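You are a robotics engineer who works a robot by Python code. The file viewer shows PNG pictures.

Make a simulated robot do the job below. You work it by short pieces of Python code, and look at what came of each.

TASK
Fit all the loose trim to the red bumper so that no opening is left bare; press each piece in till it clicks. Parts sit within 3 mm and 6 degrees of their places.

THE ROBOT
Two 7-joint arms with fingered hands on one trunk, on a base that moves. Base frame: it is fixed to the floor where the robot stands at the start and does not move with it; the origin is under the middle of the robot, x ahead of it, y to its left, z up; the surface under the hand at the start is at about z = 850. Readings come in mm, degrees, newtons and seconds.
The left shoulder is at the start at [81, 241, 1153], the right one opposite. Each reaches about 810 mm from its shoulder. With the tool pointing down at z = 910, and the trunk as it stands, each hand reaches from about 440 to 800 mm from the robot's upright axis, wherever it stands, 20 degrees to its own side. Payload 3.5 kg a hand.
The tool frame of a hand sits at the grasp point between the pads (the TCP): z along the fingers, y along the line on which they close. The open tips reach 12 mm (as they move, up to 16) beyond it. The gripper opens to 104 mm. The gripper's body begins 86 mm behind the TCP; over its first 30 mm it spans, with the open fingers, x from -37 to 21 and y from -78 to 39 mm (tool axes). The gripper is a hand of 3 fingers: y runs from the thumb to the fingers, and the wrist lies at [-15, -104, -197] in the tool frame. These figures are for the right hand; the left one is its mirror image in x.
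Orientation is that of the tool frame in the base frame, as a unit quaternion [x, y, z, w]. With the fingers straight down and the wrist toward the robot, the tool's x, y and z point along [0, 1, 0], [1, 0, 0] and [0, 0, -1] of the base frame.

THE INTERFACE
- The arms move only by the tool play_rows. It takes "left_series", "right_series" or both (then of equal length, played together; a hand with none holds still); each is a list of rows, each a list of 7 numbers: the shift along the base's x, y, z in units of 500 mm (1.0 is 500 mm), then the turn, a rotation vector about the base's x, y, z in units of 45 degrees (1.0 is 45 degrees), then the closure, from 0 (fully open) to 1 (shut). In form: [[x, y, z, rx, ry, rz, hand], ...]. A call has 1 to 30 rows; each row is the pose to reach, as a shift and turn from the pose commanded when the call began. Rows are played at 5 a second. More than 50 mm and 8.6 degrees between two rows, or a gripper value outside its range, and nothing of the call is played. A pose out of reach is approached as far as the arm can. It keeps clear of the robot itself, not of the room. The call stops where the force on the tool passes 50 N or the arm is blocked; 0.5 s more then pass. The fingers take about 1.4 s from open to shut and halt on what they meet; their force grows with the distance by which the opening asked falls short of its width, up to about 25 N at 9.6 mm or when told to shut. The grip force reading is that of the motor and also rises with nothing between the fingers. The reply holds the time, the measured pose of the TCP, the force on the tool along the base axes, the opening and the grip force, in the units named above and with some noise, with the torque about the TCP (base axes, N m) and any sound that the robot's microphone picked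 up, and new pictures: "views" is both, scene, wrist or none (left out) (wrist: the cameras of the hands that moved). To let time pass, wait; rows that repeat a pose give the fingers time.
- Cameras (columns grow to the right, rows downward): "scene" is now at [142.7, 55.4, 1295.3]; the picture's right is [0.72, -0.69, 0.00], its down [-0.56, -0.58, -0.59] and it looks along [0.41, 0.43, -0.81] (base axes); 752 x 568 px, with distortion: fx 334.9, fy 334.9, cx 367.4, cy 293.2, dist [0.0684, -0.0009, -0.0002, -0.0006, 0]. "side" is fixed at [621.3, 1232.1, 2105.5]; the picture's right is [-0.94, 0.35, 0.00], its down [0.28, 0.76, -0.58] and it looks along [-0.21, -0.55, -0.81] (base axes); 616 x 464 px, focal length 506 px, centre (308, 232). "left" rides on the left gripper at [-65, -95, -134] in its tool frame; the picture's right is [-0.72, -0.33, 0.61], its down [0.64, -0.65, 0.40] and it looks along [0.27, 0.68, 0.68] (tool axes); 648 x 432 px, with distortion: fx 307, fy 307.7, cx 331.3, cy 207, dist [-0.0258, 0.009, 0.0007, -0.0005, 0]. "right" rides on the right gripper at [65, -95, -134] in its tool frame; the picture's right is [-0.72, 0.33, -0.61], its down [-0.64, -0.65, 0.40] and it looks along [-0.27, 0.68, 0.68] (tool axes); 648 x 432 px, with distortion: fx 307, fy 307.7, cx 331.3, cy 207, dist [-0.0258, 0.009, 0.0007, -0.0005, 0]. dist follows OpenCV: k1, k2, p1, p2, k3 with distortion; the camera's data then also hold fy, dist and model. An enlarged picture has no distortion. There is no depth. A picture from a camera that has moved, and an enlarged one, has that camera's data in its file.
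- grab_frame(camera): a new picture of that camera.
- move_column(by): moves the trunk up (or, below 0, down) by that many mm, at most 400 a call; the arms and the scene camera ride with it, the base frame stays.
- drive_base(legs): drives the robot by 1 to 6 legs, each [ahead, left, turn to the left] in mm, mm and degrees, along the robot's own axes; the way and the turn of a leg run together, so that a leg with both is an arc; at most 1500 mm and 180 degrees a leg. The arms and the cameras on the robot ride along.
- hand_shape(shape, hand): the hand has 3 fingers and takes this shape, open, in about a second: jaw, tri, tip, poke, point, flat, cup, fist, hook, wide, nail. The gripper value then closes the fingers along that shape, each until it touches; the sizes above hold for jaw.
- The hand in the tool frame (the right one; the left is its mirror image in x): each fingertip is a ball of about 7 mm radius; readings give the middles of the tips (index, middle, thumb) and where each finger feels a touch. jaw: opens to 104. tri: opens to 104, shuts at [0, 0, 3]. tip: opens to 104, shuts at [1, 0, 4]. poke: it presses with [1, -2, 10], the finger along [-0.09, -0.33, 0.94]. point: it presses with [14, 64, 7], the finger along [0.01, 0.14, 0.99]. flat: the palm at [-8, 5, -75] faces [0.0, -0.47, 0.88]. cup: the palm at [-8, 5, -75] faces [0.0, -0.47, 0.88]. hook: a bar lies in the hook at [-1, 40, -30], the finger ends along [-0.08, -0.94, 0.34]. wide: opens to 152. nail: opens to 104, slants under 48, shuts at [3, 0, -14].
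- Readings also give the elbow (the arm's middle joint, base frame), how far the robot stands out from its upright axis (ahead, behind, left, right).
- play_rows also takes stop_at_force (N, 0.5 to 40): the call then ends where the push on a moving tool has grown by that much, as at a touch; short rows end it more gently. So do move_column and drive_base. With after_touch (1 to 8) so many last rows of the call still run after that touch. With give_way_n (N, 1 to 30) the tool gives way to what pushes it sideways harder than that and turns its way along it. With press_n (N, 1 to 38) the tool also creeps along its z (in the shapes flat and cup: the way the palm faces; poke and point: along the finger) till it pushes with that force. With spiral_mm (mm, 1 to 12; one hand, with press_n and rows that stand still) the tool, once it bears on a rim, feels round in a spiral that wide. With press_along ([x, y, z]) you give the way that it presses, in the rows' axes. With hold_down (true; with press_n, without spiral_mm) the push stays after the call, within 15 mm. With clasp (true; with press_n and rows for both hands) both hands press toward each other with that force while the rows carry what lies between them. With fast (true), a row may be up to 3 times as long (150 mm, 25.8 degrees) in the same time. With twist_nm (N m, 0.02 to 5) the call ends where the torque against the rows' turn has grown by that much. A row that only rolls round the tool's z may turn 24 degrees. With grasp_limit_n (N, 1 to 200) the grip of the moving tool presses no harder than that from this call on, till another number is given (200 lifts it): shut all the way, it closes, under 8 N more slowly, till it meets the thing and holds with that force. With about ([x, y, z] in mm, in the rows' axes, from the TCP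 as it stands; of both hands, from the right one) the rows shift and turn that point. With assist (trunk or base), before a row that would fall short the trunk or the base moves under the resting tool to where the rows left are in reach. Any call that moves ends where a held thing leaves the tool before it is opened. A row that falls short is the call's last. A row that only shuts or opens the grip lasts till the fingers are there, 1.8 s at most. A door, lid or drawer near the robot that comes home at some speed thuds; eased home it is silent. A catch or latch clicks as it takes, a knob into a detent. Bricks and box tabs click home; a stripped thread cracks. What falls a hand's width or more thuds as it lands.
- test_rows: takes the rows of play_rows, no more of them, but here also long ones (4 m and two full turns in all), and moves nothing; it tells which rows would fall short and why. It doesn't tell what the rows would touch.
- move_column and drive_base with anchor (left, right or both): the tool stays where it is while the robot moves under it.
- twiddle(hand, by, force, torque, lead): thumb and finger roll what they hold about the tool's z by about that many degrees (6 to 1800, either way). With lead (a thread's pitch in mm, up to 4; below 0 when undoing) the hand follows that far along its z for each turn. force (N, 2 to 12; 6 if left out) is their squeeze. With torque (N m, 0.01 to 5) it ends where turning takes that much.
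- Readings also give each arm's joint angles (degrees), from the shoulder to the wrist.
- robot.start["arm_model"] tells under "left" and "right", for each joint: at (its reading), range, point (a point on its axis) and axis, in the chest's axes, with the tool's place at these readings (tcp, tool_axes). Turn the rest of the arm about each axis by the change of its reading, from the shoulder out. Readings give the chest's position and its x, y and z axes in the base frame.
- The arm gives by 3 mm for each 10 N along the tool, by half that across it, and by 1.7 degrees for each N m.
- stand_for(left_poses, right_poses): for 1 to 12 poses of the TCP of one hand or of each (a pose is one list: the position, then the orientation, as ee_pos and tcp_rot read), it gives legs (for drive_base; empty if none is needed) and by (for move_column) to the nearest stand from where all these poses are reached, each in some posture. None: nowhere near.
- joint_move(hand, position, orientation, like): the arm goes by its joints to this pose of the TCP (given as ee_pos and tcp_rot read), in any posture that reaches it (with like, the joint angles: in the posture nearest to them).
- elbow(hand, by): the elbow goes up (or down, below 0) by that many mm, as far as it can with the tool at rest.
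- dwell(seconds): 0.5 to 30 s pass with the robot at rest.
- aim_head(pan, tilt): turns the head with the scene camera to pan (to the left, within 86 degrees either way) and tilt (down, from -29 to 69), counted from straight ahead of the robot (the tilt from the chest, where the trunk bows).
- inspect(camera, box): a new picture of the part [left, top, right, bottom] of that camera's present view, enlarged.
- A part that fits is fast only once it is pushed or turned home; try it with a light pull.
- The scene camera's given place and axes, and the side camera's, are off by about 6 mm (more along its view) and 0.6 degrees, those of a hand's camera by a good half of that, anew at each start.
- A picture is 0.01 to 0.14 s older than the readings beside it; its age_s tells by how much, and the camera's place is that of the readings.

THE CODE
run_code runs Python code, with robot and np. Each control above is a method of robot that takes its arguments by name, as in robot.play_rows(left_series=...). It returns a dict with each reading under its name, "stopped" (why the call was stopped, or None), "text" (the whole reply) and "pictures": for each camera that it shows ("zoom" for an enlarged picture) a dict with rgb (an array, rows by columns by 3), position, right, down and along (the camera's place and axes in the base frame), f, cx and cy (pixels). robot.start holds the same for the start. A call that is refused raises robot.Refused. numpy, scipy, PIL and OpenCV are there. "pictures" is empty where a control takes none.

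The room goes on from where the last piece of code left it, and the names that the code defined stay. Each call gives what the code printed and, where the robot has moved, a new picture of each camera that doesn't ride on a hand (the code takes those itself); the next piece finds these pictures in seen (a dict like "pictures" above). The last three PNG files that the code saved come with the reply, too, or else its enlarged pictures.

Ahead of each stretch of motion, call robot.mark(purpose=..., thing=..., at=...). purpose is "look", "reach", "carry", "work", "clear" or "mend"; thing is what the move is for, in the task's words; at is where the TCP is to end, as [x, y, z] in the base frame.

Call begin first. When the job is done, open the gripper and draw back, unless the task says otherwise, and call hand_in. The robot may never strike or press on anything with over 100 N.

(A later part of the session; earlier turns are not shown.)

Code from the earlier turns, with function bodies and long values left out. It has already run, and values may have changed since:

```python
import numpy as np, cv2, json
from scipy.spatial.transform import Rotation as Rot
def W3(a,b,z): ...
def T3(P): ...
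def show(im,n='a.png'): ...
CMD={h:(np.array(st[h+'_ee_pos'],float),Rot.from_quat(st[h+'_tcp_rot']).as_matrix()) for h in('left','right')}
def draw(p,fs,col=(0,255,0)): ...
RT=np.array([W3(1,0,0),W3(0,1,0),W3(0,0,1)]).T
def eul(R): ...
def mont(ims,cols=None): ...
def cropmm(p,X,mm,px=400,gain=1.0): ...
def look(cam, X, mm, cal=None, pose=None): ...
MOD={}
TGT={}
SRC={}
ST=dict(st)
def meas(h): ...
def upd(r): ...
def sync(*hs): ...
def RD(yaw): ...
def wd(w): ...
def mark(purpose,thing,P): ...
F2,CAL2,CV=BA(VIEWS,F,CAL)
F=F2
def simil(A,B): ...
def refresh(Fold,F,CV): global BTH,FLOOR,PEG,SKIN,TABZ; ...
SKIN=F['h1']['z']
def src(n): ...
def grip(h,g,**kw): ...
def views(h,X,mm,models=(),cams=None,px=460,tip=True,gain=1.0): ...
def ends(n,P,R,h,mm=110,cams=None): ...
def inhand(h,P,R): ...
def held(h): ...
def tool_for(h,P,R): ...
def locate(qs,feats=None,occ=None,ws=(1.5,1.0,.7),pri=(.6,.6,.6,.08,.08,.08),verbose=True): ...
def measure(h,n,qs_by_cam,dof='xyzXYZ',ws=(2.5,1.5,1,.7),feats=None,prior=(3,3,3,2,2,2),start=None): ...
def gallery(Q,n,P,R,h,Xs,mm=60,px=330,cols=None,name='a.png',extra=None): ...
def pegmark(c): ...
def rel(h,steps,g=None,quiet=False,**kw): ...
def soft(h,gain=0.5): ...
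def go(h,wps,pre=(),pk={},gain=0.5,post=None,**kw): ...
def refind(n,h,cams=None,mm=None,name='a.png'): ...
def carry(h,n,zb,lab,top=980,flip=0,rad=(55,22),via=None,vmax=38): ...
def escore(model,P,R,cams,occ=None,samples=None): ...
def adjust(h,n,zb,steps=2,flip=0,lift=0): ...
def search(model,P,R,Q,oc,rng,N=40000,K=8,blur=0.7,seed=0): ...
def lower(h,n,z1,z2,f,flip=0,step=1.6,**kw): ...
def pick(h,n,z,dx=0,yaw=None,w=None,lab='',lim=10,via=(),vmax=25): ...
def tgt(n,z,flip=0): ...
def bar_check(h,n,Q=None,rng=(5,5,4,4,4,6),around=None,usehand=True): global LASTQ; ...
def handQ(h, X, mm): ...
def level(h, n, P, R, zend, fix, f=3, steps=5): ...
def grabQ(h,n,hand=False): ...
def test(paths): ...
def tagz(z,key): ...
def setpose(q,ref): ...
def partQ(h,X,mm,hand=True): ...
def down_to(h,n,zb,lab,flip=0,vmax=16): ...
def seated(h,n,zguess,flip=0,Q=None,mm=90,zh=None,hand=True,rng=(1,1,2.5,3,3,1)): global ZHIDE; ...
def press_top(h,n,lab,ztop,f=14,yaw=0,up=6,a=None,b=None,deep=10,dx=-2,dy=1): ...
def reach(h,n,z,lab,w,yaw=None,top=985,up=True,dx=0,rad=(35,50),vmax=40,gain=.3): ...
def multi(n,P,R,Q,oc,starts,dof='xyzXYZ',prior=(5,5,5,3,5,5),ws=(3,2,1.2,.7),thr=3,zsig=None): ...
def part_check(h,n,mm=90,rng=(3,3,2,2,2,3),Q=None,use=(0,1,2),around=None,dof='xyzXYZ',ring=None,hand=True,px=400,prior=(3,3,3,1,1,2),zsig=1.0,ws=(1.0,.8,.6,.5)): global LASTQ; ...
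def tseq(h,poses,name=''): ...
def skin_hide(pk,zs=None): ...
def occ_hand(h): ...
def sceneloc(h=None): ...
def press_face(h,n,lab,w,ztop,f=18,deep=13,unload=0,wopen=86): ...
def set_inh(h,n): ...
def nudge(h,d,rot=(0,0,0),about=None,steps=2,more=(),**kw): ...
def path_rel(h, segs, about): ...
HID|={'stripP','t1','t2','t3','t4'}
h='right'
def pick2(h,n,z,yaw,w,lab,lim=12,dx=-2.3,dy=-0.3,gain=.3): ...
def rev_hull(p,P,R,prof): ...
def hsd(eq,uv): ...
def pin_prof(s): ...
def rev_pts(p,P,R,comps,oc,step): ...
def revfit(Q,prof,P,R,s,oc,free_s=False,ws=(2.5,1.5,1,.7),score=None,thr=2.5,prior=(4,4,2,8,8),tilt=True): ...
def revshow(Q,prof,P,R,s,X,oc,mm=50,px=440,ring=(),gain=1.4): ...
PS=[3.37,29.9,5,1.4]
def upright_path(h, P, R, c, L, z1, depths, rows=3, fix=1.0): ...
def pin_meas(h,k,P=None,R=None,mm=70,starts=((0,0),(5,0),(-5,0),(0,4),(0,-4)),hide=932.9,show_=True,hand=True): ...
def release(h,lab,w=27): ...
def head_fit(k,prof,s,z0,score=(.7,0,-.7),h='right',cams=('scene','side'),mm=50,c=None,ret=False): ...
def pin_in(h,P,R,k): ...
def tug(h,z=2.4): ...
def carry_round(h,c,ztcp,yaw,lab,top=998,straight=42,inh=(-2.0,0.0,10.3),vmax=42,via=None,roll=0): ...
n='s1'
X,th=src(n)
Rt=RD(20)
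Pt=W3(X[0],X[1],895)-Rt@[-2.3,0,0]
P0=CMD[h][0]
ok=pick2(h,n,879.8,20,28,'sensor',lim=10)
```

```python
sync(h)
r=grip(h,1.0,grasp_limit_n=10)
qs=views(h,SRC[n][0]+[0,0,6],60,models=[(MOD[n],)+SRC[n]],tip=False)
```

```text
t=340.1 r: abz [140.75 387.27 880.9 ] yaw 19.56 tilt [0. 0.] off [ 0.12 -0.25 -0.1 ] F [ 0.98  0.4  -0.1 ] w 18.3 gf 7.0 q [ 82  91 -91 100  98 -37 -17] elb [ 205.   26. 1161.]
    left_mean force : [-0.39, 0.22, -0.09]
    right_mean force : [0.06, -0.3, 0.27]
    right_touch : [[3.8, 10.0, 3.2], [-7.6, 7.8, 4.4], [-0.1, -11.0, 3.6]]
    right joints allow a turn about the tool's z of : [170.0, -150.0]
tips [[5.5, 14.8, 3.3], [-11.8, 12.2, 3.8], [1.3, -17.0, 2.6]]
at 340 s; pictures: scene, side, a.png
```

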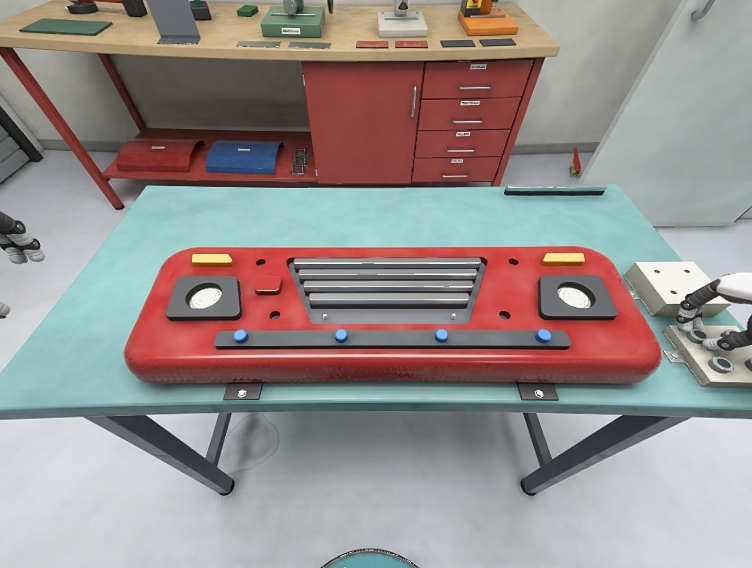

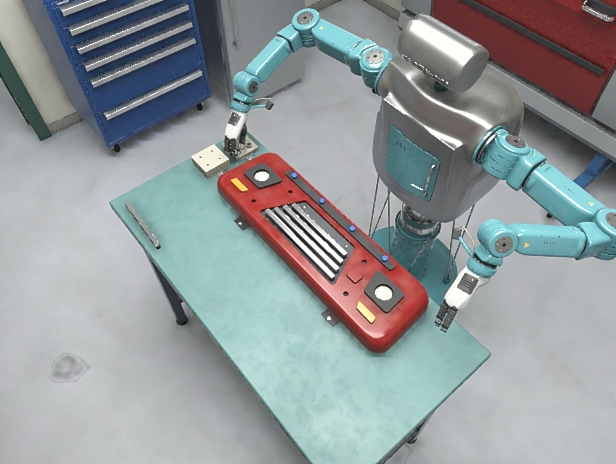

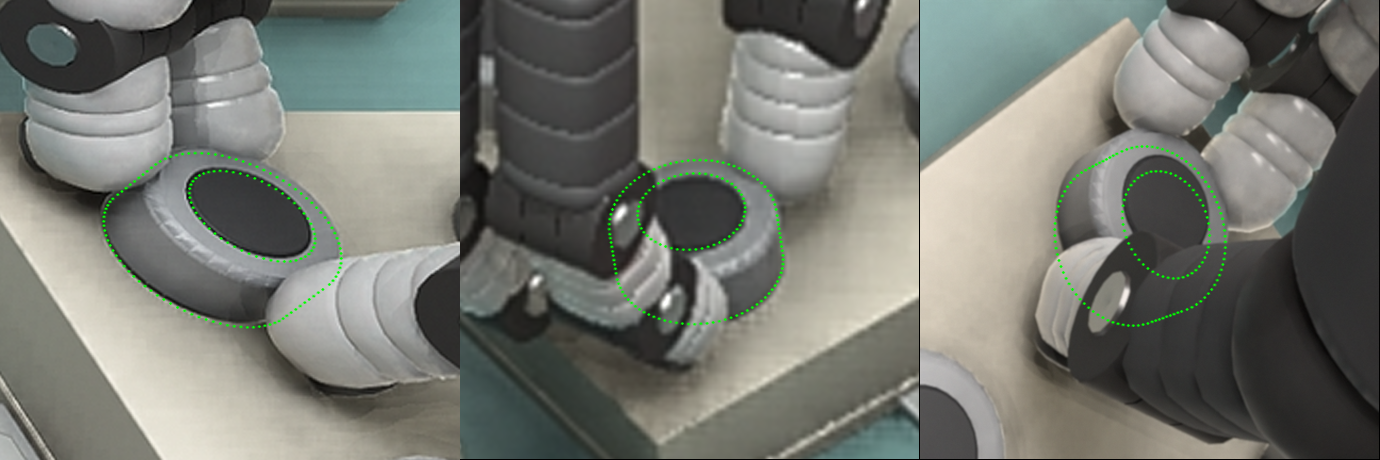

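```python
r=carry_round(h,TGT['h1'],954,14,'sensor',top=988,straight=20,inh=(-2.3,-.6,10.3))
Pm,Rm=meas(h)
Q=partQ(h,Pm+Rm@[-2,0,18],70)
ims=[]
for q in Q:
    c=cropmm(q,Pm+Rm@[-2,0,18],55,500,gain=1.5); c['rgb'][:]=draw(c,[F['h1']],(255,0,255)); ims.append(c['rgb'])
show(mont(ims))
```

```text
26 rows
t=345.8 r: abz [-524.69  492.35  954.2 ] yaw 14.18 tilt [ 0.16 -0.01] off [-0.08 -0.4   0.2 ] F [ 0.18 -1.01  0.4 ] w 16.8 gf 7.1 q [ 95 -20 -88  51  53 -71  63] elb [-232.  278. 1150.]
    right_touch : [[2.9, 9.9, 4.5], [-9.4, 7.7, 4.2], [-1.2, -10.4, 4.4]]
    right joints allow a turn about the tool's z of : [0.0, -60.0]
[[6.3, 14.1, 3.3], [-11.3, 11.7, 3.5], [0.5, -15.7, 2.6]]
  locate S [ 0.02  0.37 -0.07  0.02 -0.01  0.  ] n 326 inl 313
  locate R [ 0.13  0.82 -0.59 -0.01 -0.   -0.02] n 55 inl 51
at 346 s; pictures: scene, side, a.png
```

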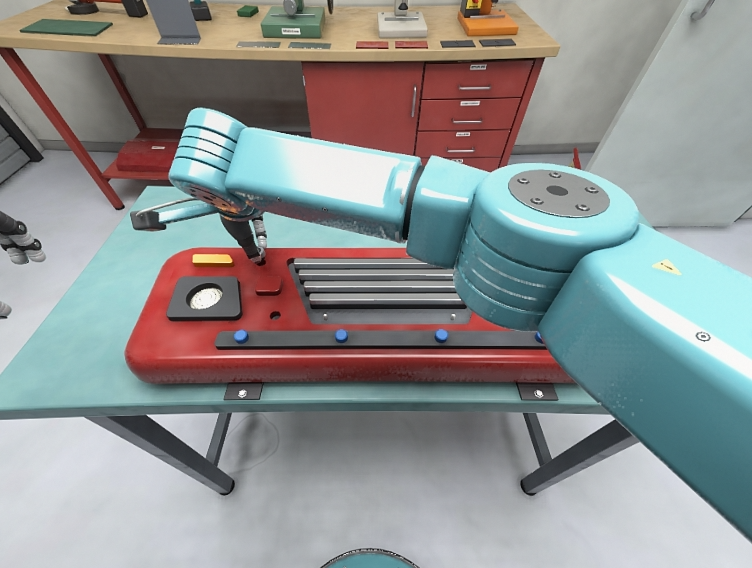

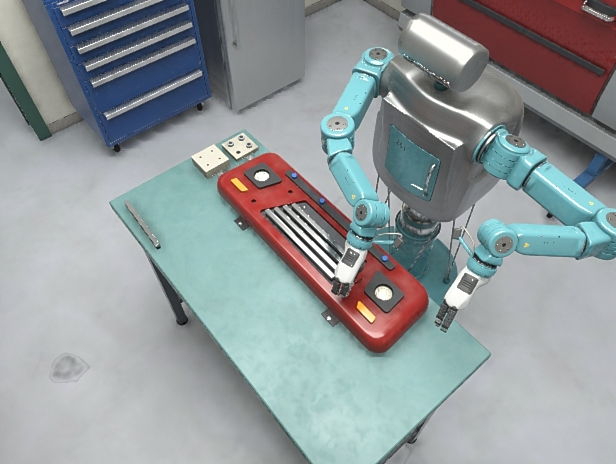

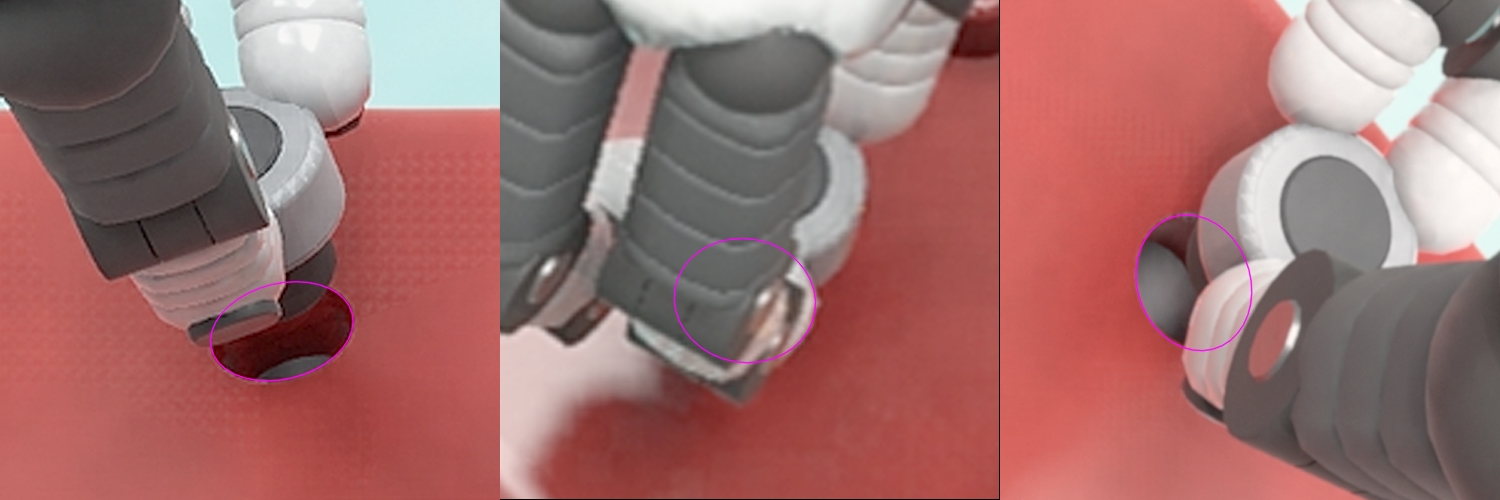

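```python
def sen_prof(s):
    return [[(6.98,9.55),(6.98,9.65)],[(10.9,0),(10.9,7.5),(10.45,8.55),(9.4,9.0)],[(s[0],0),(s[0],-s[1]+s[2]),(s[3],-s[1])]]
res=[]
oc=None
for tx,ty in((0,0),(4,0),(-4,0),(0,3),(0,-3)):
  for dx_,dy_ in ((-2.3,-.6),(-3.5,-1.5)):
    res.append(revfit(Q,sen_prof,Pm+Rm@[dx_,dy_,10.3],RT@Rot.from_euler('xy',[tx,ty],degrees=True).as_matrix(),[7.4,11.5,3,5.8],oc,free_s=True,ws=(2,1.3,1,.7),thr=3))
res.sort(key=lambda x:-x[3]['inl']); 
for P,R,s,info in res[:4]: print(T3(P)-TGT['h1'],eul(R),s,info,'tip',T3(P+R@[0,0,-s[1]])-TGT['h1'])
P,R,s,info=res[0]
revshow(Q,sen_prof,P,R,s,P+R@[0,0,-5],None,ring=['h1'],px=500)
```

```text
[ 0.4  -0.41 18.3 ] [ 1.78 -2.24  0.07] [ 7.54 10.91  2.3   6.28] {'n': [('S', 0, 38), ('S', 1, 117), ('S', 2, 40), ('D', 0, 57), ('D', 1, 119), ('D', 2, 22), ('R', 0, 66), ('R', 1, 109), ('R', 2, 26)], 'inl': 436, 'err': 0.42} tip [ 0.83 -0.07  7.4 ]
[ 0.42 -0.39 18.3 ] [ 2.06 -2.39 -0.09] [ 7.39 11.2   2.25  5.96] {'n': [('S', 0, 39), ('S', 1, 116), ('S', 2, 41), ('D', 0, 57), ('D', 1, 121), ('D', 2, 22), ('R', 0, 65), ('R', 1, 110), ('R', 2, 29)], 'inl': 433, 'err': 0.42} tip [0.89 0.01 7.12]
[ 0.39 -0.38 18.29] [ 2.   -2.15 -0.11] [ 7.55 11.03  2.46  6.15] {'n': [('S', 0, 40), ('S', 1, 117), ('S', 2, 42), ('D', 0, 57), ('D', 1, 121), ('D', 2, 22), ('R', 0, 66), ('R', 1, 109), ('R', 2, 27)], 'inl': 429, 'err': 0.42} tip [0.81 0.   7.27]
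[ 0.41 -0.4  18.3 ] [ 1.88 -2.28 -0.13] [ 7.47 10.32  1.59  6.57] {'n': [('S', 0, 40), ('S', 1, 117), ('S', 2, 42), ('D', 0, 57), ('D', 1, 121), ('D', 2, 21), ('R', 0, 66), ('R', 1, 109), ('R', 2, 27)], 'inl': 425, 'err': 0.43} tip [ 0.82 -0.06  7.99]
at 346 s; pictures: a.png
```

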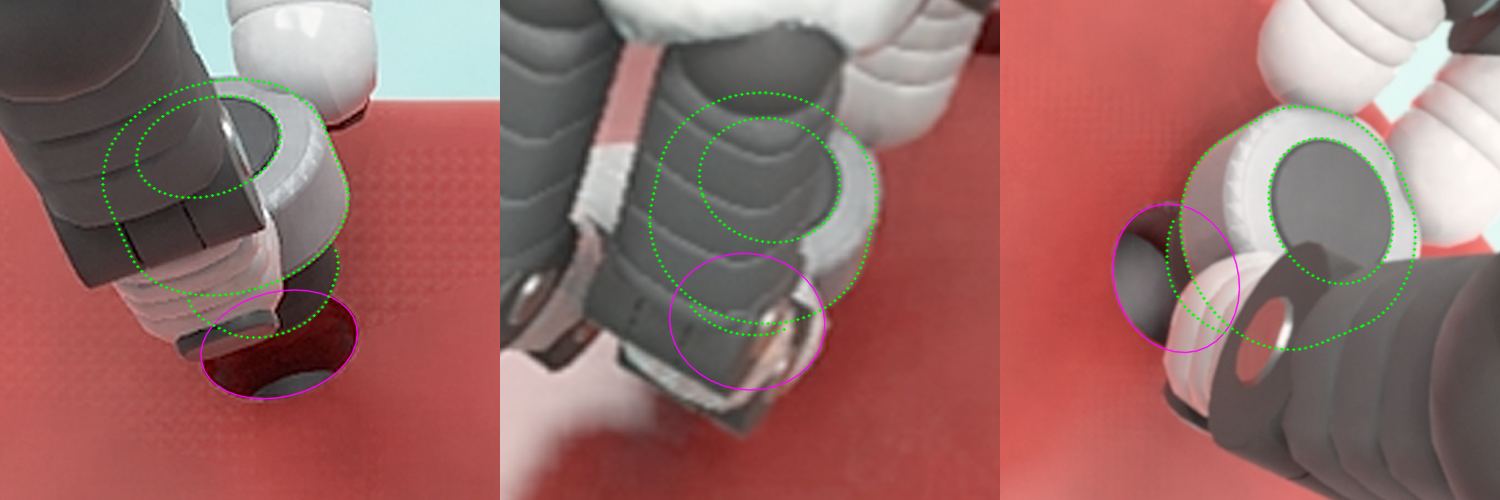

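```python
SS=[7.42,11.3,2.3,6.0]
def sen_in(h,P,R,k,f=15):
    tip=T3(P+R@[0,0,-SS[1]])-TGT[k]; hd=T3(P)-TGT[k]; d=-(0.7*tip+0.3*hd)[:2]; z=hd[2]; zt=tip[2]
    zs=[max(zt-3.5,.3)*.5,max(zt-2.2,.6)]+list(np.arange(max(zt-2.2,.6)+2.2,z+11,2.2))
    mark('work','sensor',CMD[h][0]+RT@np.r_[d,-z])
    r=rel(h,[(d[0],d[1],-v) for v in zs],stop_at_force=f); print(ST[h+'_fingertips']); return r
r=sen_in(h,P,R,'h1')
```

```text
STOPPED: stopped in row 13 (right hand): the force on the tool changed by as much as was asked; the commanded pose now lies on the row's line, as far along as the tool got
t=349.1 r: abz [-523.87  492.28  934.4 ] yaw 14.28 tilt [ 0.08 -0.08] off [0. 0. 0.] F [ 3.31 -1.46  3.7 ] w 16.8 gf 9.9 q [ 94 -21 -91  50  53 -69  64] elb [-230.  275. 1146.]
    right_touch : [[3.2, 9.5, 3.8], [-9.3, 9.2, 3.9], [-1.3, -12.8, 3.4]]
    right joints allow a turn about the tool's z of : [0.0, -60.0]
    heard : snap
    stopped in row 13 (right hand) : the force on the tool changed by as much as was asked; the commanded pose now lies on the row's line, as far along as the tool got
[[6.3, 14.1, 3.3], [-11.3, 11.7, 3.5], [0.5, -15.7, 2.6]]
at 349 s; pictures: scene, side
```

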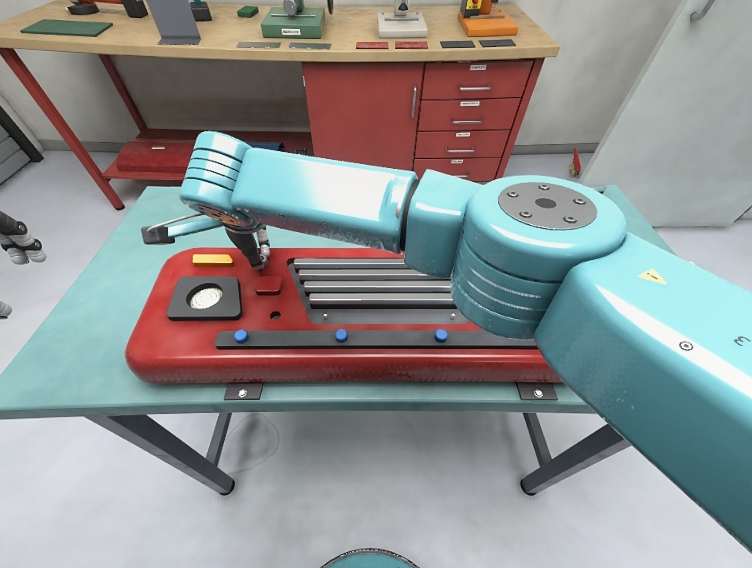

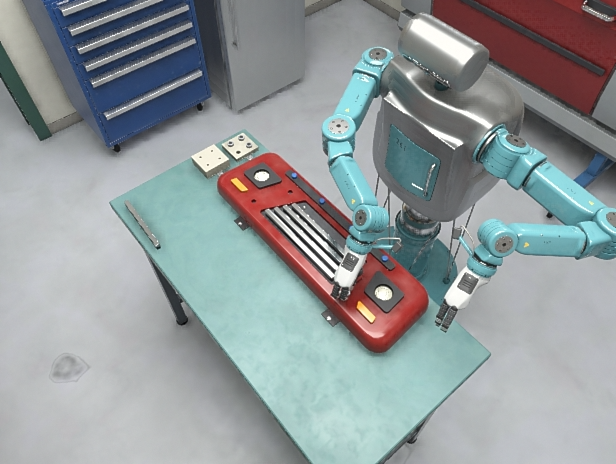

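```python
def to_sensor(n,yaw=20,top=980):
    X,th=src(n); Rt=RD(yaw); Pt=W3(X[0],X[1],894)-Rt@[-2.3,0,0]; P0=CMD[h][0]; mark('reach','sensor',Pt)
    return go(h,[(np.r_[P0[:2],top],None,None),(np.r_[Pt[:2],top-5],Rt,wd(31)),(Pt,Rt,None)],pk=dict(rad=[28,40],vmax=45),gain=.5)
def sen_fit(k,z0=SKIN,c=None):
    s_=sceneloc(h); X=W3(*(TGT[k][:2] if c is None else c),z0)
    Q=[setpose(look('scene',X+[0,0,4],50),s_[0]),setpose(look('side',X+[0,0,4],50),CV[1])]
    pr=lambda s:sen_prof(s)[:2]
    P,R,s,info=revfit(Q,pr,X,RT,SS,None,prior=(2,2,3,.05,.05),ws=(1.5,1.0,.7),thr=3)
    print(k,'seat',T3(P)-T3(X),info['inl'],info['err']); revshow(Q,pr,P,R,s,X+[0,0,4],None,mm=40,px=300); return P
tug(h); release(h,'sensor',30); HID.add('h1'); n='s2'
r=to_sensor(n)
sen_fit('h1')
```

```text
pull F -1.8 None
t=355.9 r: abz [186.6  386.82 893.5 ] yaw 19.66 tilt [-0.16 -0.  ] off [-0.44  0.66 -0.5 ] F [-0.03  0.54  0.  ] w 29.5 gf 0.1 q [ 80  91 -86  91 109 -41 -30] elb [ 207.   30. 1166.]
    right joints allow a turn about the tool's z of : [200.0, -100.0]
  locate S [ 0.37  0.57 -0.12  0.04 -0.04  0.01] n 450 inl 446
h1 seat [-0.02 -0.07  0.17] 384 0.32
at 356 s; pictures: scene, side, a.png
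```

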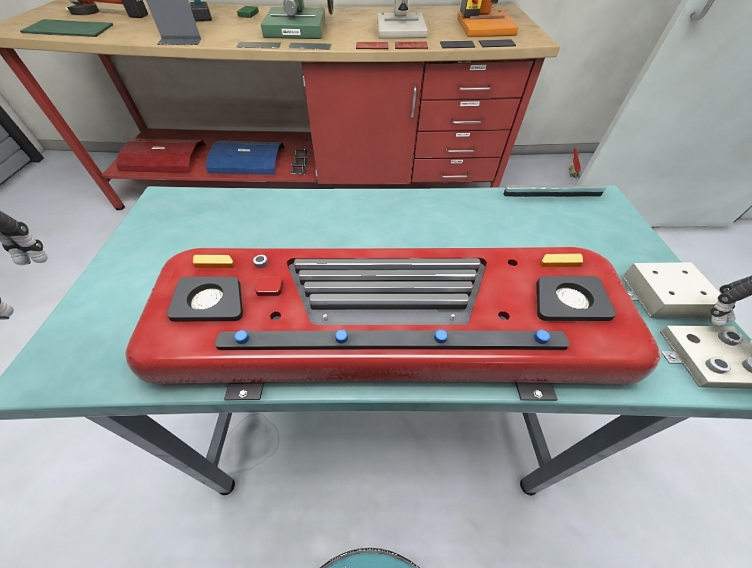

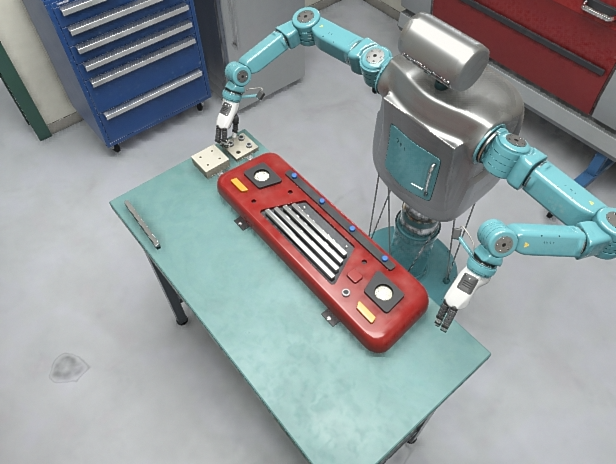

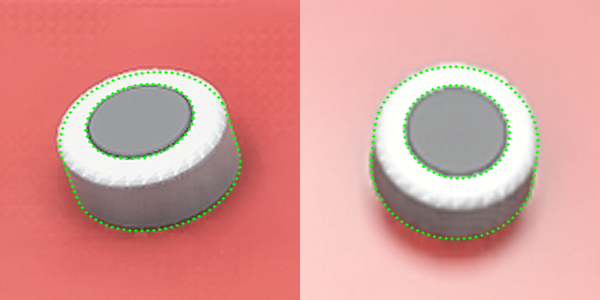

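```python
def sen_pick(n,yaw=20,z=880.0):
    ok=pick2(h,n,z,yaw,26,'sensor',lim=10)
    if ST.get('stopped') and 'left the tool' in ST['stopped']:
        sync(h); grip(h,1.0,grasp_limit_n=10)
    return all(t is not None for t in ST[h+'_touch']) and 12<ST[h+'_grip_width']<20
def sen_meas(h,k,starts=((0,0),(4,0),(-4,0),(0,3),(0,-3))):
    Pm,Rm=meas(h); Q=partQ(h,Pm+Rm@[-2,0,16],70); res=[]; oc=lambda X,C: X[:,2]<SKIN+.3
    for t_ in starts:
        for dx_,dy_ in ((-2.3,-.6),(-3.3,-1.5)):
            res.append(revfit(Q,sen_prof,Pm+Rm@[dx_,dy_,10.8],RT@Rot.from_euler('xy',t_,degrees=True).as_matrix(),SS,oc,ws=(2,1.3,1,.7),thr=3))
    res.sort(key=lambda x:-x[3]['inl'])
    for P,R,s,info in res[:3]: print('head',T3(P)-TGT[k],'tilt',eul(R)[:2],'tip',T3(P+R@[0,0,-s[1]])-TGT[k],info['inl'],info['err'],'in hand',Rm.T@(P-Pm))
    P,R,s,info=res[0]; revshow(Q,sen_prof,P,R,s,P+R@[0,0,-3],oc,ring=[k],px=440); return P,R
ok=sen_pick(n); print(ok)
if ok:
    r=carry_round(h,TGT['h2'],951.5,12,'sensor',top=988,straight=20,inh=(-2.6,-.6,10.8))
    if r: P,R=sen_meas(h,'h2')
```

```text
t=357.1 r: abz [185.3  386.42 880.1 ] yaw 20.07 tilt [-0.16 -0.  ] off [-1.63 -0.02  0.1 ] F [-0.04 -0.41  2.8 ] w 25.4 gf 0.0 q [ 78  90 -87  90 110 -39 -33] elb [ 207.   31. 1163.]
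    right_touch : [[9.9, 19.8, 12.3], None, [5.1, -23.5, 11.5]]
    right joints allow a turn about the tool's z of : [10.0, -90.0]
t=357.8 r: abz [185.33 386.2  880.6 ] yaw 20.07 tilt [-0.24 -0.08] off [-1.6  -0.24  0.6 ] F [0.17 0.79 3.7 ] w 12.4 gf 4.2 q [ 78  90 -87  90 110 -39 -33] elb [ 204.   29. 1164.]
    left_mean force : [0.02, 0.07, 0.1]
    right_mean force : [-0.21, -0.1, 3.01]
    right_touch : [[2.9, 8.4, 3.4], [-7.3, 9.7, 8.2], [1.0, -14.5, 8.4]]
    right joints allow a turn about the tool's z of : [10.0, -90.0]
tips [[6.2, 14.1, 4.1], [-11.2, 13.2, 5.2], [0.0, -16.5, 3.0]]
True
26 rows
t=363.5 r: abz [-483.81  385.94  950.7 ] yaw 12.18 tilt [ 0.08 -0.09] off [-1.58  0.9  -0.8 ] F [ 0.19 -0.38  0.6 ] w 14.5 gf 6.9 q [ 94  -8 -89  91  48 -89  86] elb [-167.  298. 1144.]
    right_touch : [[2.6, 8.9, 4.2], [-7.9, 9.6, 4.0], [0.7, -9.9, 4.2]]
    right joints allow a turn about the tool's z of : [40.0, -130.0]
[[5.9, 12.7, 3.3], [-10.4, 13.6, 4.6], [0.7, -15.9, 3.0]]
  locate S [ 0.04  0.3   0.03  0.01 -0.01 -0.01] n 321 inl 312
  locate R [ 0.29  0.57 -0.65  0.01  0.03 -0.11] n 74 inl 70
head [-0.52  1.39 16.53] tilt [3.27 1.2 ] tip [-0.75  2.03  5.25] 425 0.42 in hand [-3.73 -0.36  9.92]
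head [-0.51  1.4  16.52] tilt [3.3  1.17] tip [-0.74  2.05  5.24] 424 0.44 in hand [-3.73 -0.35  9.93]
head [-0.52  1.4  16.53] tilt [3.38 1.19] tip [-0.75  2.06  5.25] 424 0.42 in hand [-3.73 -0.35  9.92]
at 363 s; pictures: scene, side, a.png
```

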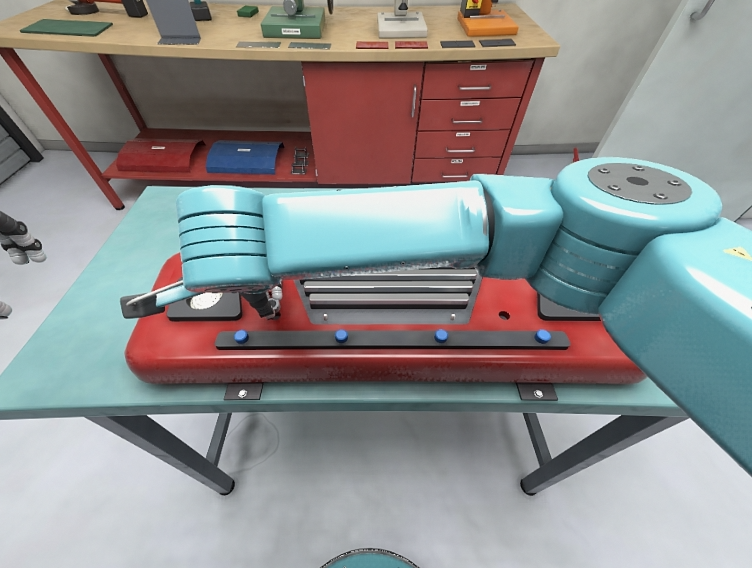

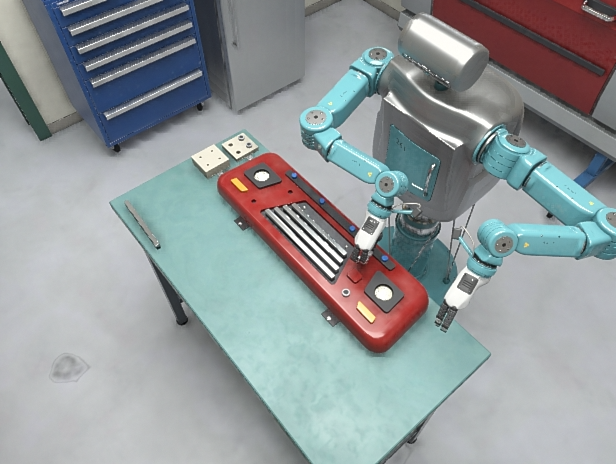

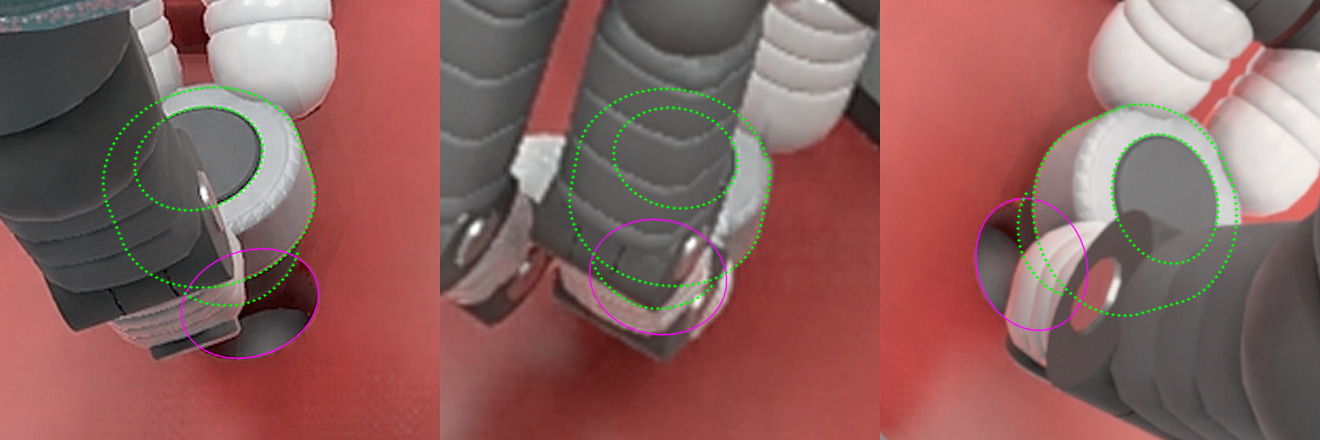

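```python
r=sen_in(h,P,R,'h2')
```

```text
STOPPED: stopped in row 13 (right hand): the force on the tool changed by as much as was asked; the commanded pose now lies on the row's line, as far along as the tool got
t=366.6 r: abz [-481.93  383.71  934.5 ] yaw 12.18 tilt [0. 0.] off [0. 0. 0.] F [ 0.46 -1.11  0.4 ] w 14.5 gf 9.5 q [ 92  -8 -92  91  46 -87  87] elb [-170.  297. 1136.]
    right_touch : [[3.9, 9.4, 4.2], [-8.8, 10.1, 3.8], [-1.5, -9.9, 4.2]]
    right joints allow a turn about the tool's z of : [40.0, -130.0]
    heard : snap
    stopped in row 13 (right hand) : the force on the tool changed by as much as was asked; the commanded pose now lies on the row's line, as far along as the tool got
[[5.9, 12.7, 3.3], [-11.9, 13.5, 3.9], [0.4, -14.6, 2.7]]
at 367 s; pictures: scene, side
```

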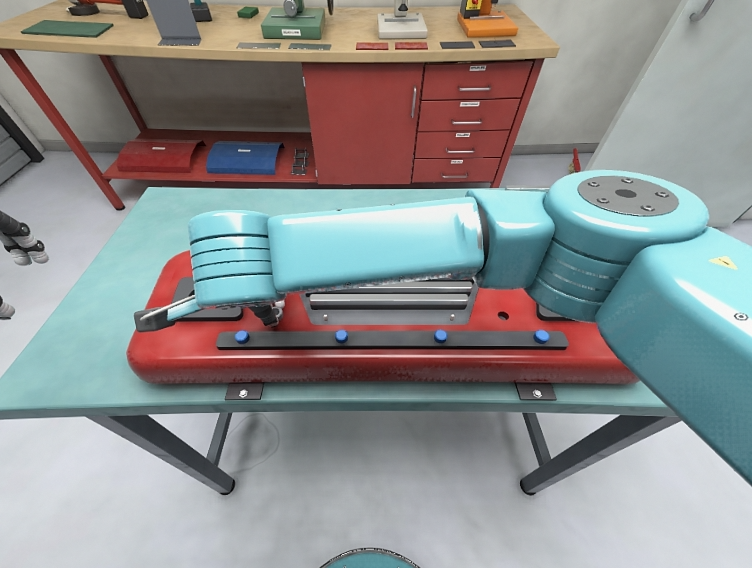

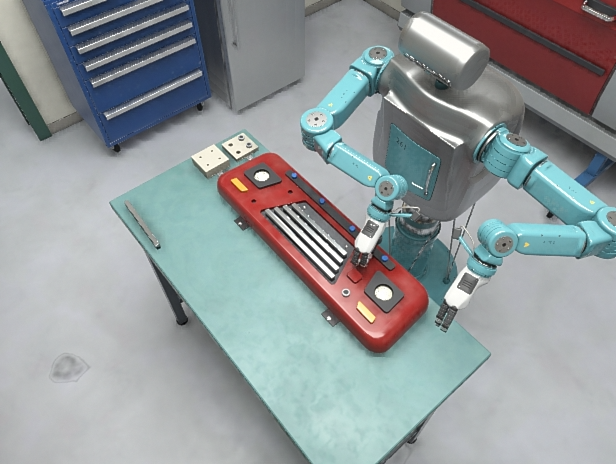

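```python
tug(h); release(h,'sensor',25); HID.add('h2'); n='s3'
r=to_sensor(n,yaw=25)
sen_fit('h2')
```

```text
pull F -1.8 None
t=372.7 r: abz [142.37 339.44 892.5 ] yaw 24.59 tilt [-0.08  0.08] off [ 0.8  -0.49 -1.5 ] F [-0.51 -0.25 -0.1 ] w 30.9 gf 0.1 q [ 82 100 -90 106 105 -38 -28] elb [ 202.  -17. 1175.]
    right joints allow a turn about the tool's z of : [170.0, -160.0]
  locate S [ 0.26  0.43 -0.08  0.04 -0.03  0.  ] n 419 inl 416
h2 seat [ 0.02 -0.14  0.17] 394 0.32
at 373 s; pictures: scene, side, a.png
```

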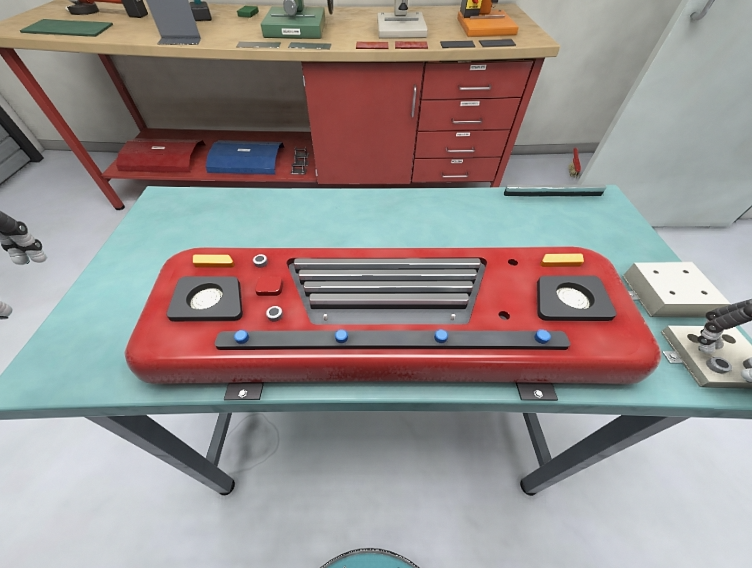

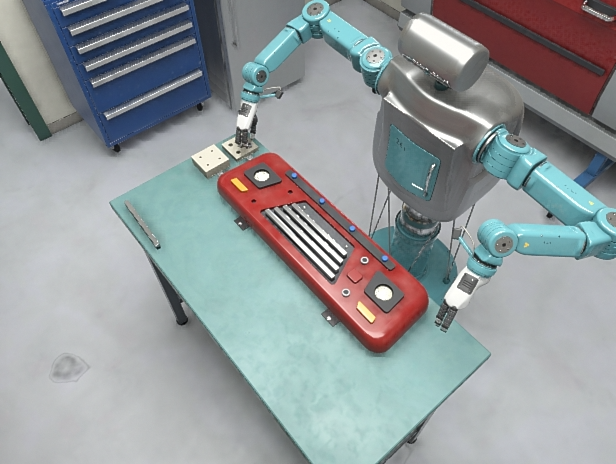

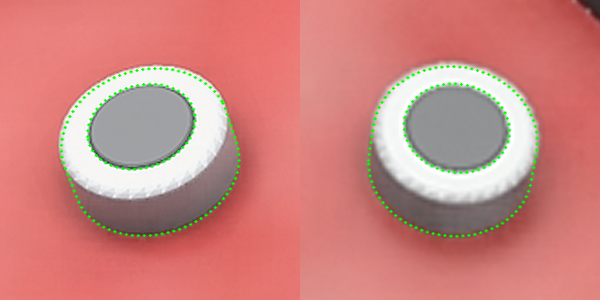

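```python
ok=sen_pick(n,yaw=25,z=880.3); print(ok)
if ok:
    r=carry_round(h,TGT['h4'],951.5,25,'sensor',top=985,straight=20,inh=(-2.8,-.5,10.5))
    if r: P,R=sen_meas(h,'h4')
```

```text
t=373.7 r: abz [142.64 341.15 880.3 ] yaw 25.10 tilt [0.08 0.09] off [1.2  0.95 0.  ] F [-0.07 -0.19  0.3 ] w 26.2 gf 0.0 q [ 81  98 -92 105 106 -36 -29] elb [ 207.   -8. 1174.]
    right joints allow a turn about the tool's z of : [10.0, -160.0]
t=374.8 r: abz [141.14 340.18 879.6 ] yaw 25.10 tilt [0. 0.] off [-0.3  -0.02 -0.7 ] F [-0.32  0.    0.9 ] w 15.8 gf 9.5 q [ 80  98 -92 105 106 -36 -29] elb [ 207.   -8. 1174.]
    left_mean force : [0.01, 0.22, -0.1]
    right_mean force : [-0.05, -0.18, 0.84]
    right_touch : [[4.0, 9.8, 4.1], [-8.1, 8.5, 4.2], [-0.1, -11.8, 4.3]]
    right joints allow a turn about the tool's z of : [10.0, -160.0]
tips [[6.0, 13.6, 3.7], [-11.2, 12.7, 4.2], [0.9, -15.6, 3.1]]
True
17 rows
t=378.6 r: abz [-151.02  387.05  950.  ] yaw 25.10 tilt [0.08 0.09] off [-0.58  0.7  -1.5 ] F [ 0.07  0.19 -1.  ] w 13.4 gf 9.7 q [ 90  62 -86 131  58 -64  50] elb [ 157.  172. 1147.]
    right_touch : [[2.9, 9.9, 4.1], [-9.1, 9.2, 3.6], [-0.5, -10.8, 5.0]]
    right joints allow a turn about the tool's z of : [120.0, -210.0]
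[[6.3, 12.6, 3.4], [-11.9, 12.9, 3.8], [0.9, -15.6, 3.1]]
  locate S [ 0.01  0.52 -0.03  0.04 -0.01  0.  ] n 341 inl 336
  locate R [ 0.71  0.21 -1.14 -0.5  -0.52 -0.03] n 111 inl 102
head [-1.18  1.17 15.71] tilt [1.6  0.34] tip [-1.25  1.48  4.41] 489 0.39 in hand [-2.46  0.16 10.04]
head [-1.18  1.17 15.7 ] tilt [1.58 0.35] tip [-1.25  1.49  4.4 ] 489 0.4 in hand [-2.47  0.16 10.05]
head [-1.18  1.17 15.71] tilt [1.62 0.35] tip [-1.25  1.49  4.42] 485 0.41 in hand [-2.46  0.16 10.03]
at 379 s; pictures: scene, side, a.png
```

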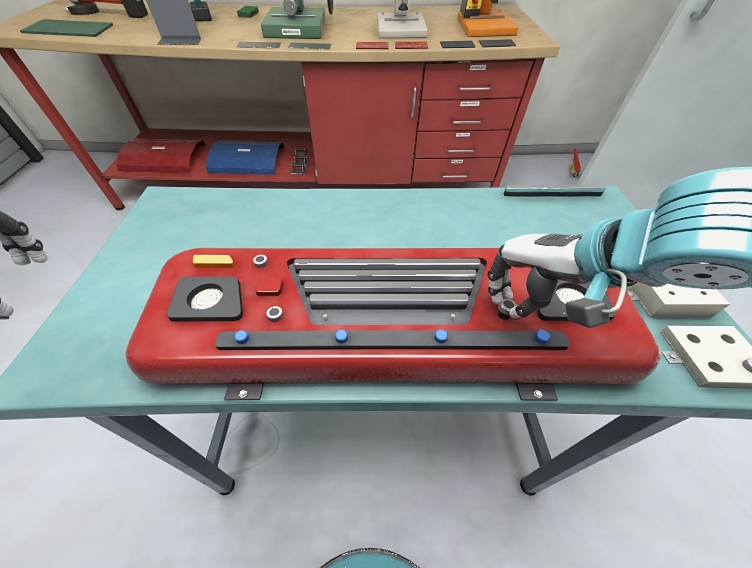

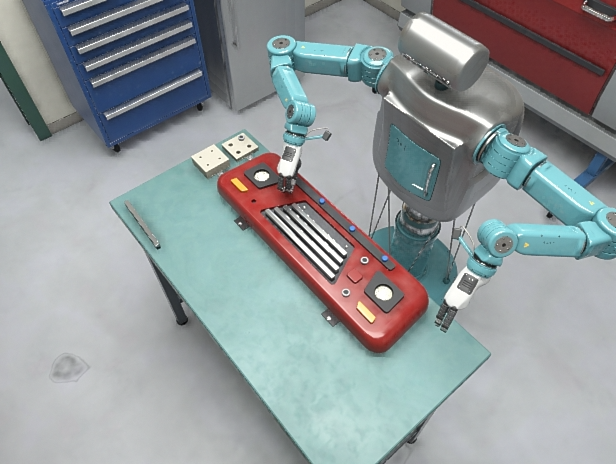

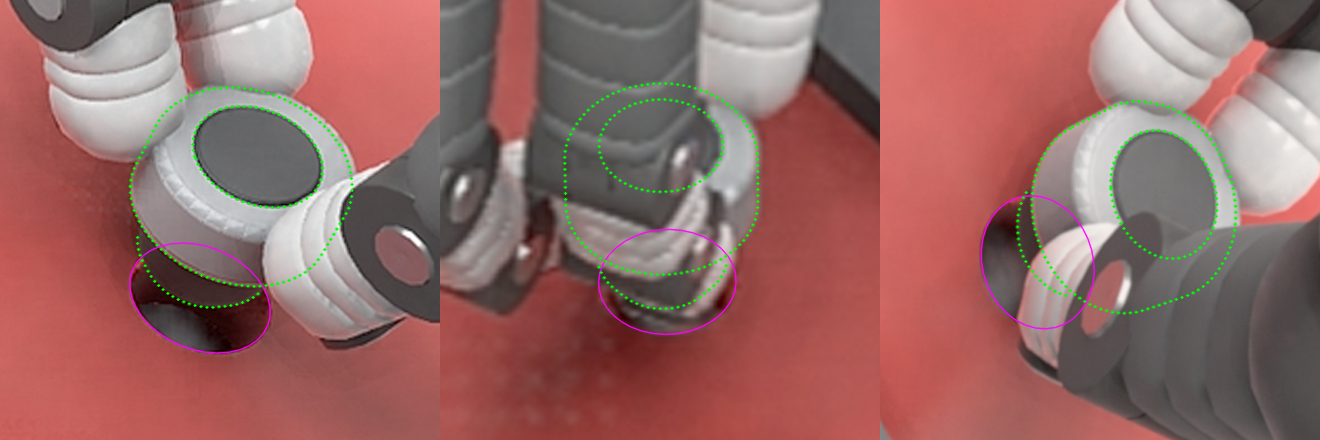

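```python
r=sen_in(h,P,R,'h4')
```

```text
STOPPED: stopped in row 13 (right hand): the force on the tool changed by as much as was asked; the commanded pose now lies on the row's line, as far along as the tool got
t=381.8 r: abz [-150.04  386.51  934.6 ] yaw 25.10 tilt [0.08 0.09] off [0. 0. 0.] F [0.77 1.32 3.1 ] w 14.9 gf 9.6 q [ 88  62 -86 130  55 -63  50] elb [ 155.  169. 1140.]
    right_touch : [[3.5, 8.3, 4.0], [-8.0, 9.4, 4.2], [-1.0, -11.3, 4.1]]
    right joints allow a turn about the tool's z of : [120.0, -210.0]
    heard : snap
    stopped in row 13 (right hand) : the force on the tool changed by as much as was asked; the commanded pose now lies on the row's line, as far along as the tool got
[[6.3, 12.6, 3.4], [-11.5, 12.4, 4.0], [0.9, -15.6, 3.1]]
at 382 s; pictures: scene, side
```

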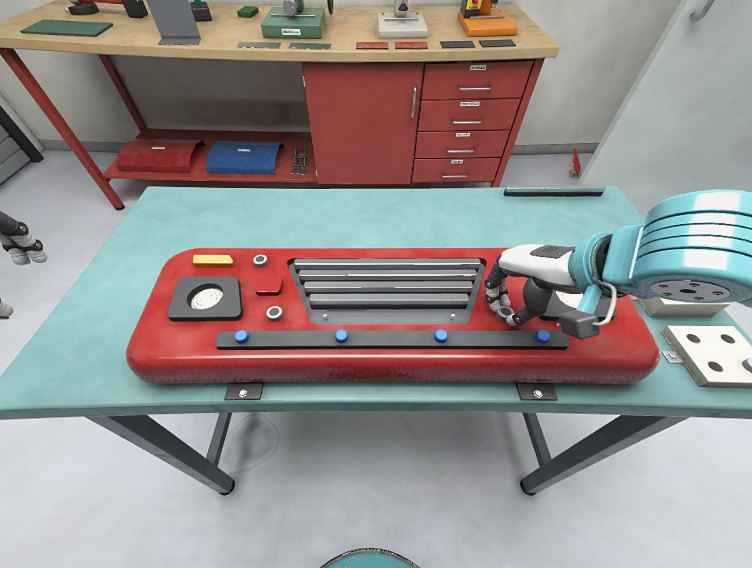

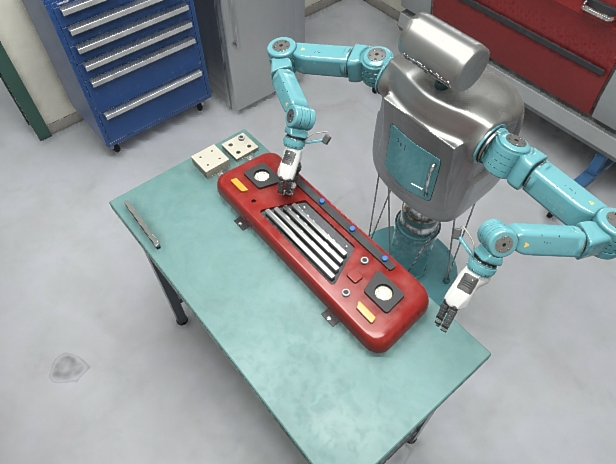

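```python
tug(h); release(h,'sensor',26); HID.add('h4'); n='s4'
r=to_sensor(n,yaw=20)
sen_fit('h4')
```

```text
pull F -0.9 None
t=386.9 r: abz [187.25 340.49 894.4 ] yaw 19.97 tilt [-0.08 -0.24] off [-0.19  0.07  0.4 ] F [-0.76  0.26  0.7 ] w 30.8 gf 0.1 q [ 84 100 -92  99 110 -39 -32] elb [ 205.  -15. 1174.]
    right joints allow a turn about the tool's z of : [180.0, -150.0]
  locate S [ 0.34  0.48 -0.1   0.04 -0.03  0.  ] n 382 inl 379
h4 seat [ 0.11 -0.12  0.2 ] 389 0.3
at 387 s; pictures: scene, side, a.png
```

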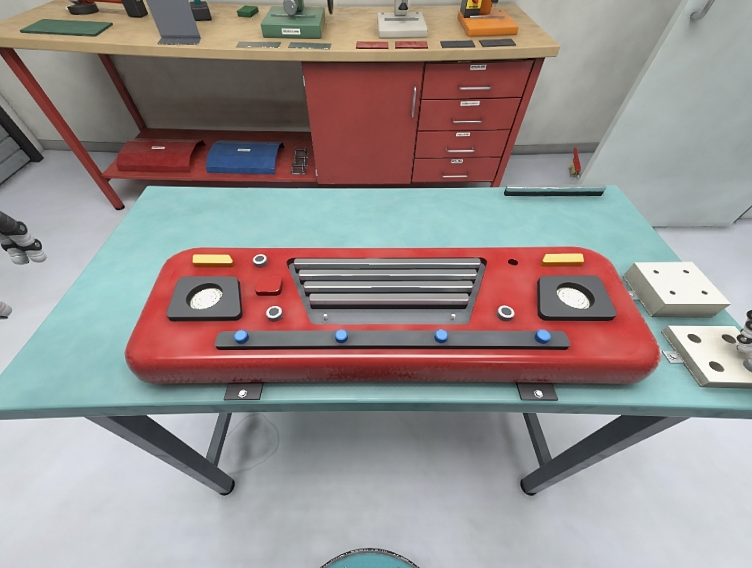

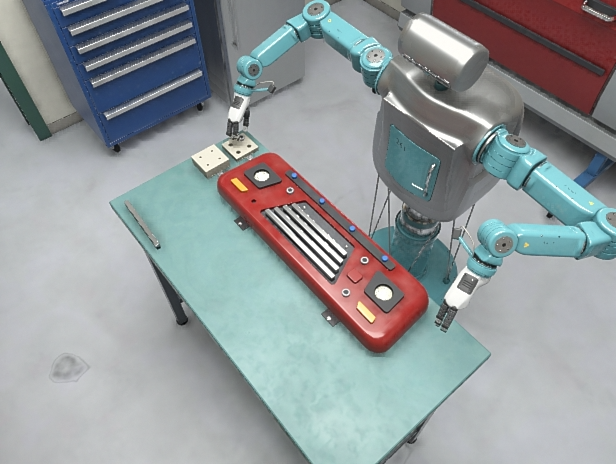

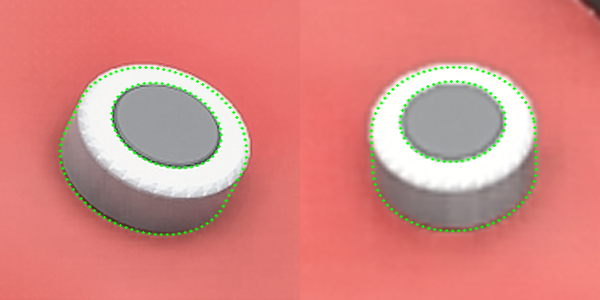

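```python
ok=sen_pick(n,yaw=20,z=880.3); print(ok)
if ok:
    r=carry_round(h,TGT['h3'],951.5,12,'sensor',top=985,straight=20,inh=(-2.6,-.1,10.3))
    if r: P,R=sen_meas(h,'h3')
```

```text
t=388.0 r: abz [187.11 339.16 880.  ] yaw 19.97 tilt [-0.08 -0.24] off [-0.22 -1.54 -0.3 ] F [-0.44  0.57  1.5 ] w 25.9 gf 0.1 q [ 83  99 -94  98 110 -37 -34] elb [ 202.  -13. 1174.]
    right_touch : [[9.3, 21.6, 12.4], None, None]
    right joints allow a turn about the tool's z of : [10.0, -150.0]
t=388.9 r: abz [187.08 339.07 880.4 ] yaw 19.97 tilt [-0.08 -0.24] off [-0.25 -1.63  0.1 ] F [0.29 0.22 2.  ] w 13.5 gf 9.6 q [ 83  99 -94  98 110 -37 -34] elb [ 202.  -13. 1174.]
    left_mean force : [-0.07, -0.07, -0.17]
    right_mean force : [0.42, 0.06, 2.33]
    right_touch : [[2.6, 10.1, 4.6], [-7.6, 9.4, 4.1], [0.4, -13.5, 6.9]]
    right joints allow a turn about the tool's z of : [10.0, -150.0]
tips [[6.1, 13.6, 3.7], [-10.8, 13.8, 3.6], [0.3, -17.1, 4.9]]
True
18 rows
t=393.0 r: abz [-109.17  493.53  949.9 ] yaw 12.08 tilt [-0.34 -0.3 ] off [-0.25 -1.4  -1.6 ] F [-0.13 -0.06 -0.3 ] w 14.4 gf 10.1 q [ 91  54 -84 107  60 -64  46] elb [ 131.  201. 1146.]
    right_touch : [[4.4, 9.9, 4.5], [-7.8, 10.4, 3.6], [-0.1, -9.4, 3.2]]
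    right joints allow a turn about the tool's z of : [160.0, -130.0]
[[7.1, 12.4, 4.2], [-10.8, 13.8, 3.6], [0.1, -15.3, 3.0]]
  locate S [ 0.26  0.56 -0.24  0.04 -0.03  0.  ] n 366 inl 358
  locate R [-0.32  0.05 -0.18  0.09 -0.01  0.02] n 82 inl 79
head [ 0.42 -0.54 16.38] tilt [1.14 0.86] tip [ 0.25 -0.31  5.08] 496 0.44 in hand [-3.4   0.66  9.28]
head [ 0.44 -0.52 16.34] tilt [1.   0.83] tip [ 0.28 -0.33  5.04] 493 0.43 in hand [-3.43  0.68  9.32]
head [ 0.43 -0.52 16.35] tilt [1.01 0.86] tip [ 0.26 -0.33  5.05] 491 0.43 in hand [-3.42  0.68  9.31]
at 393 s; pictures: scene, side, a.png
```

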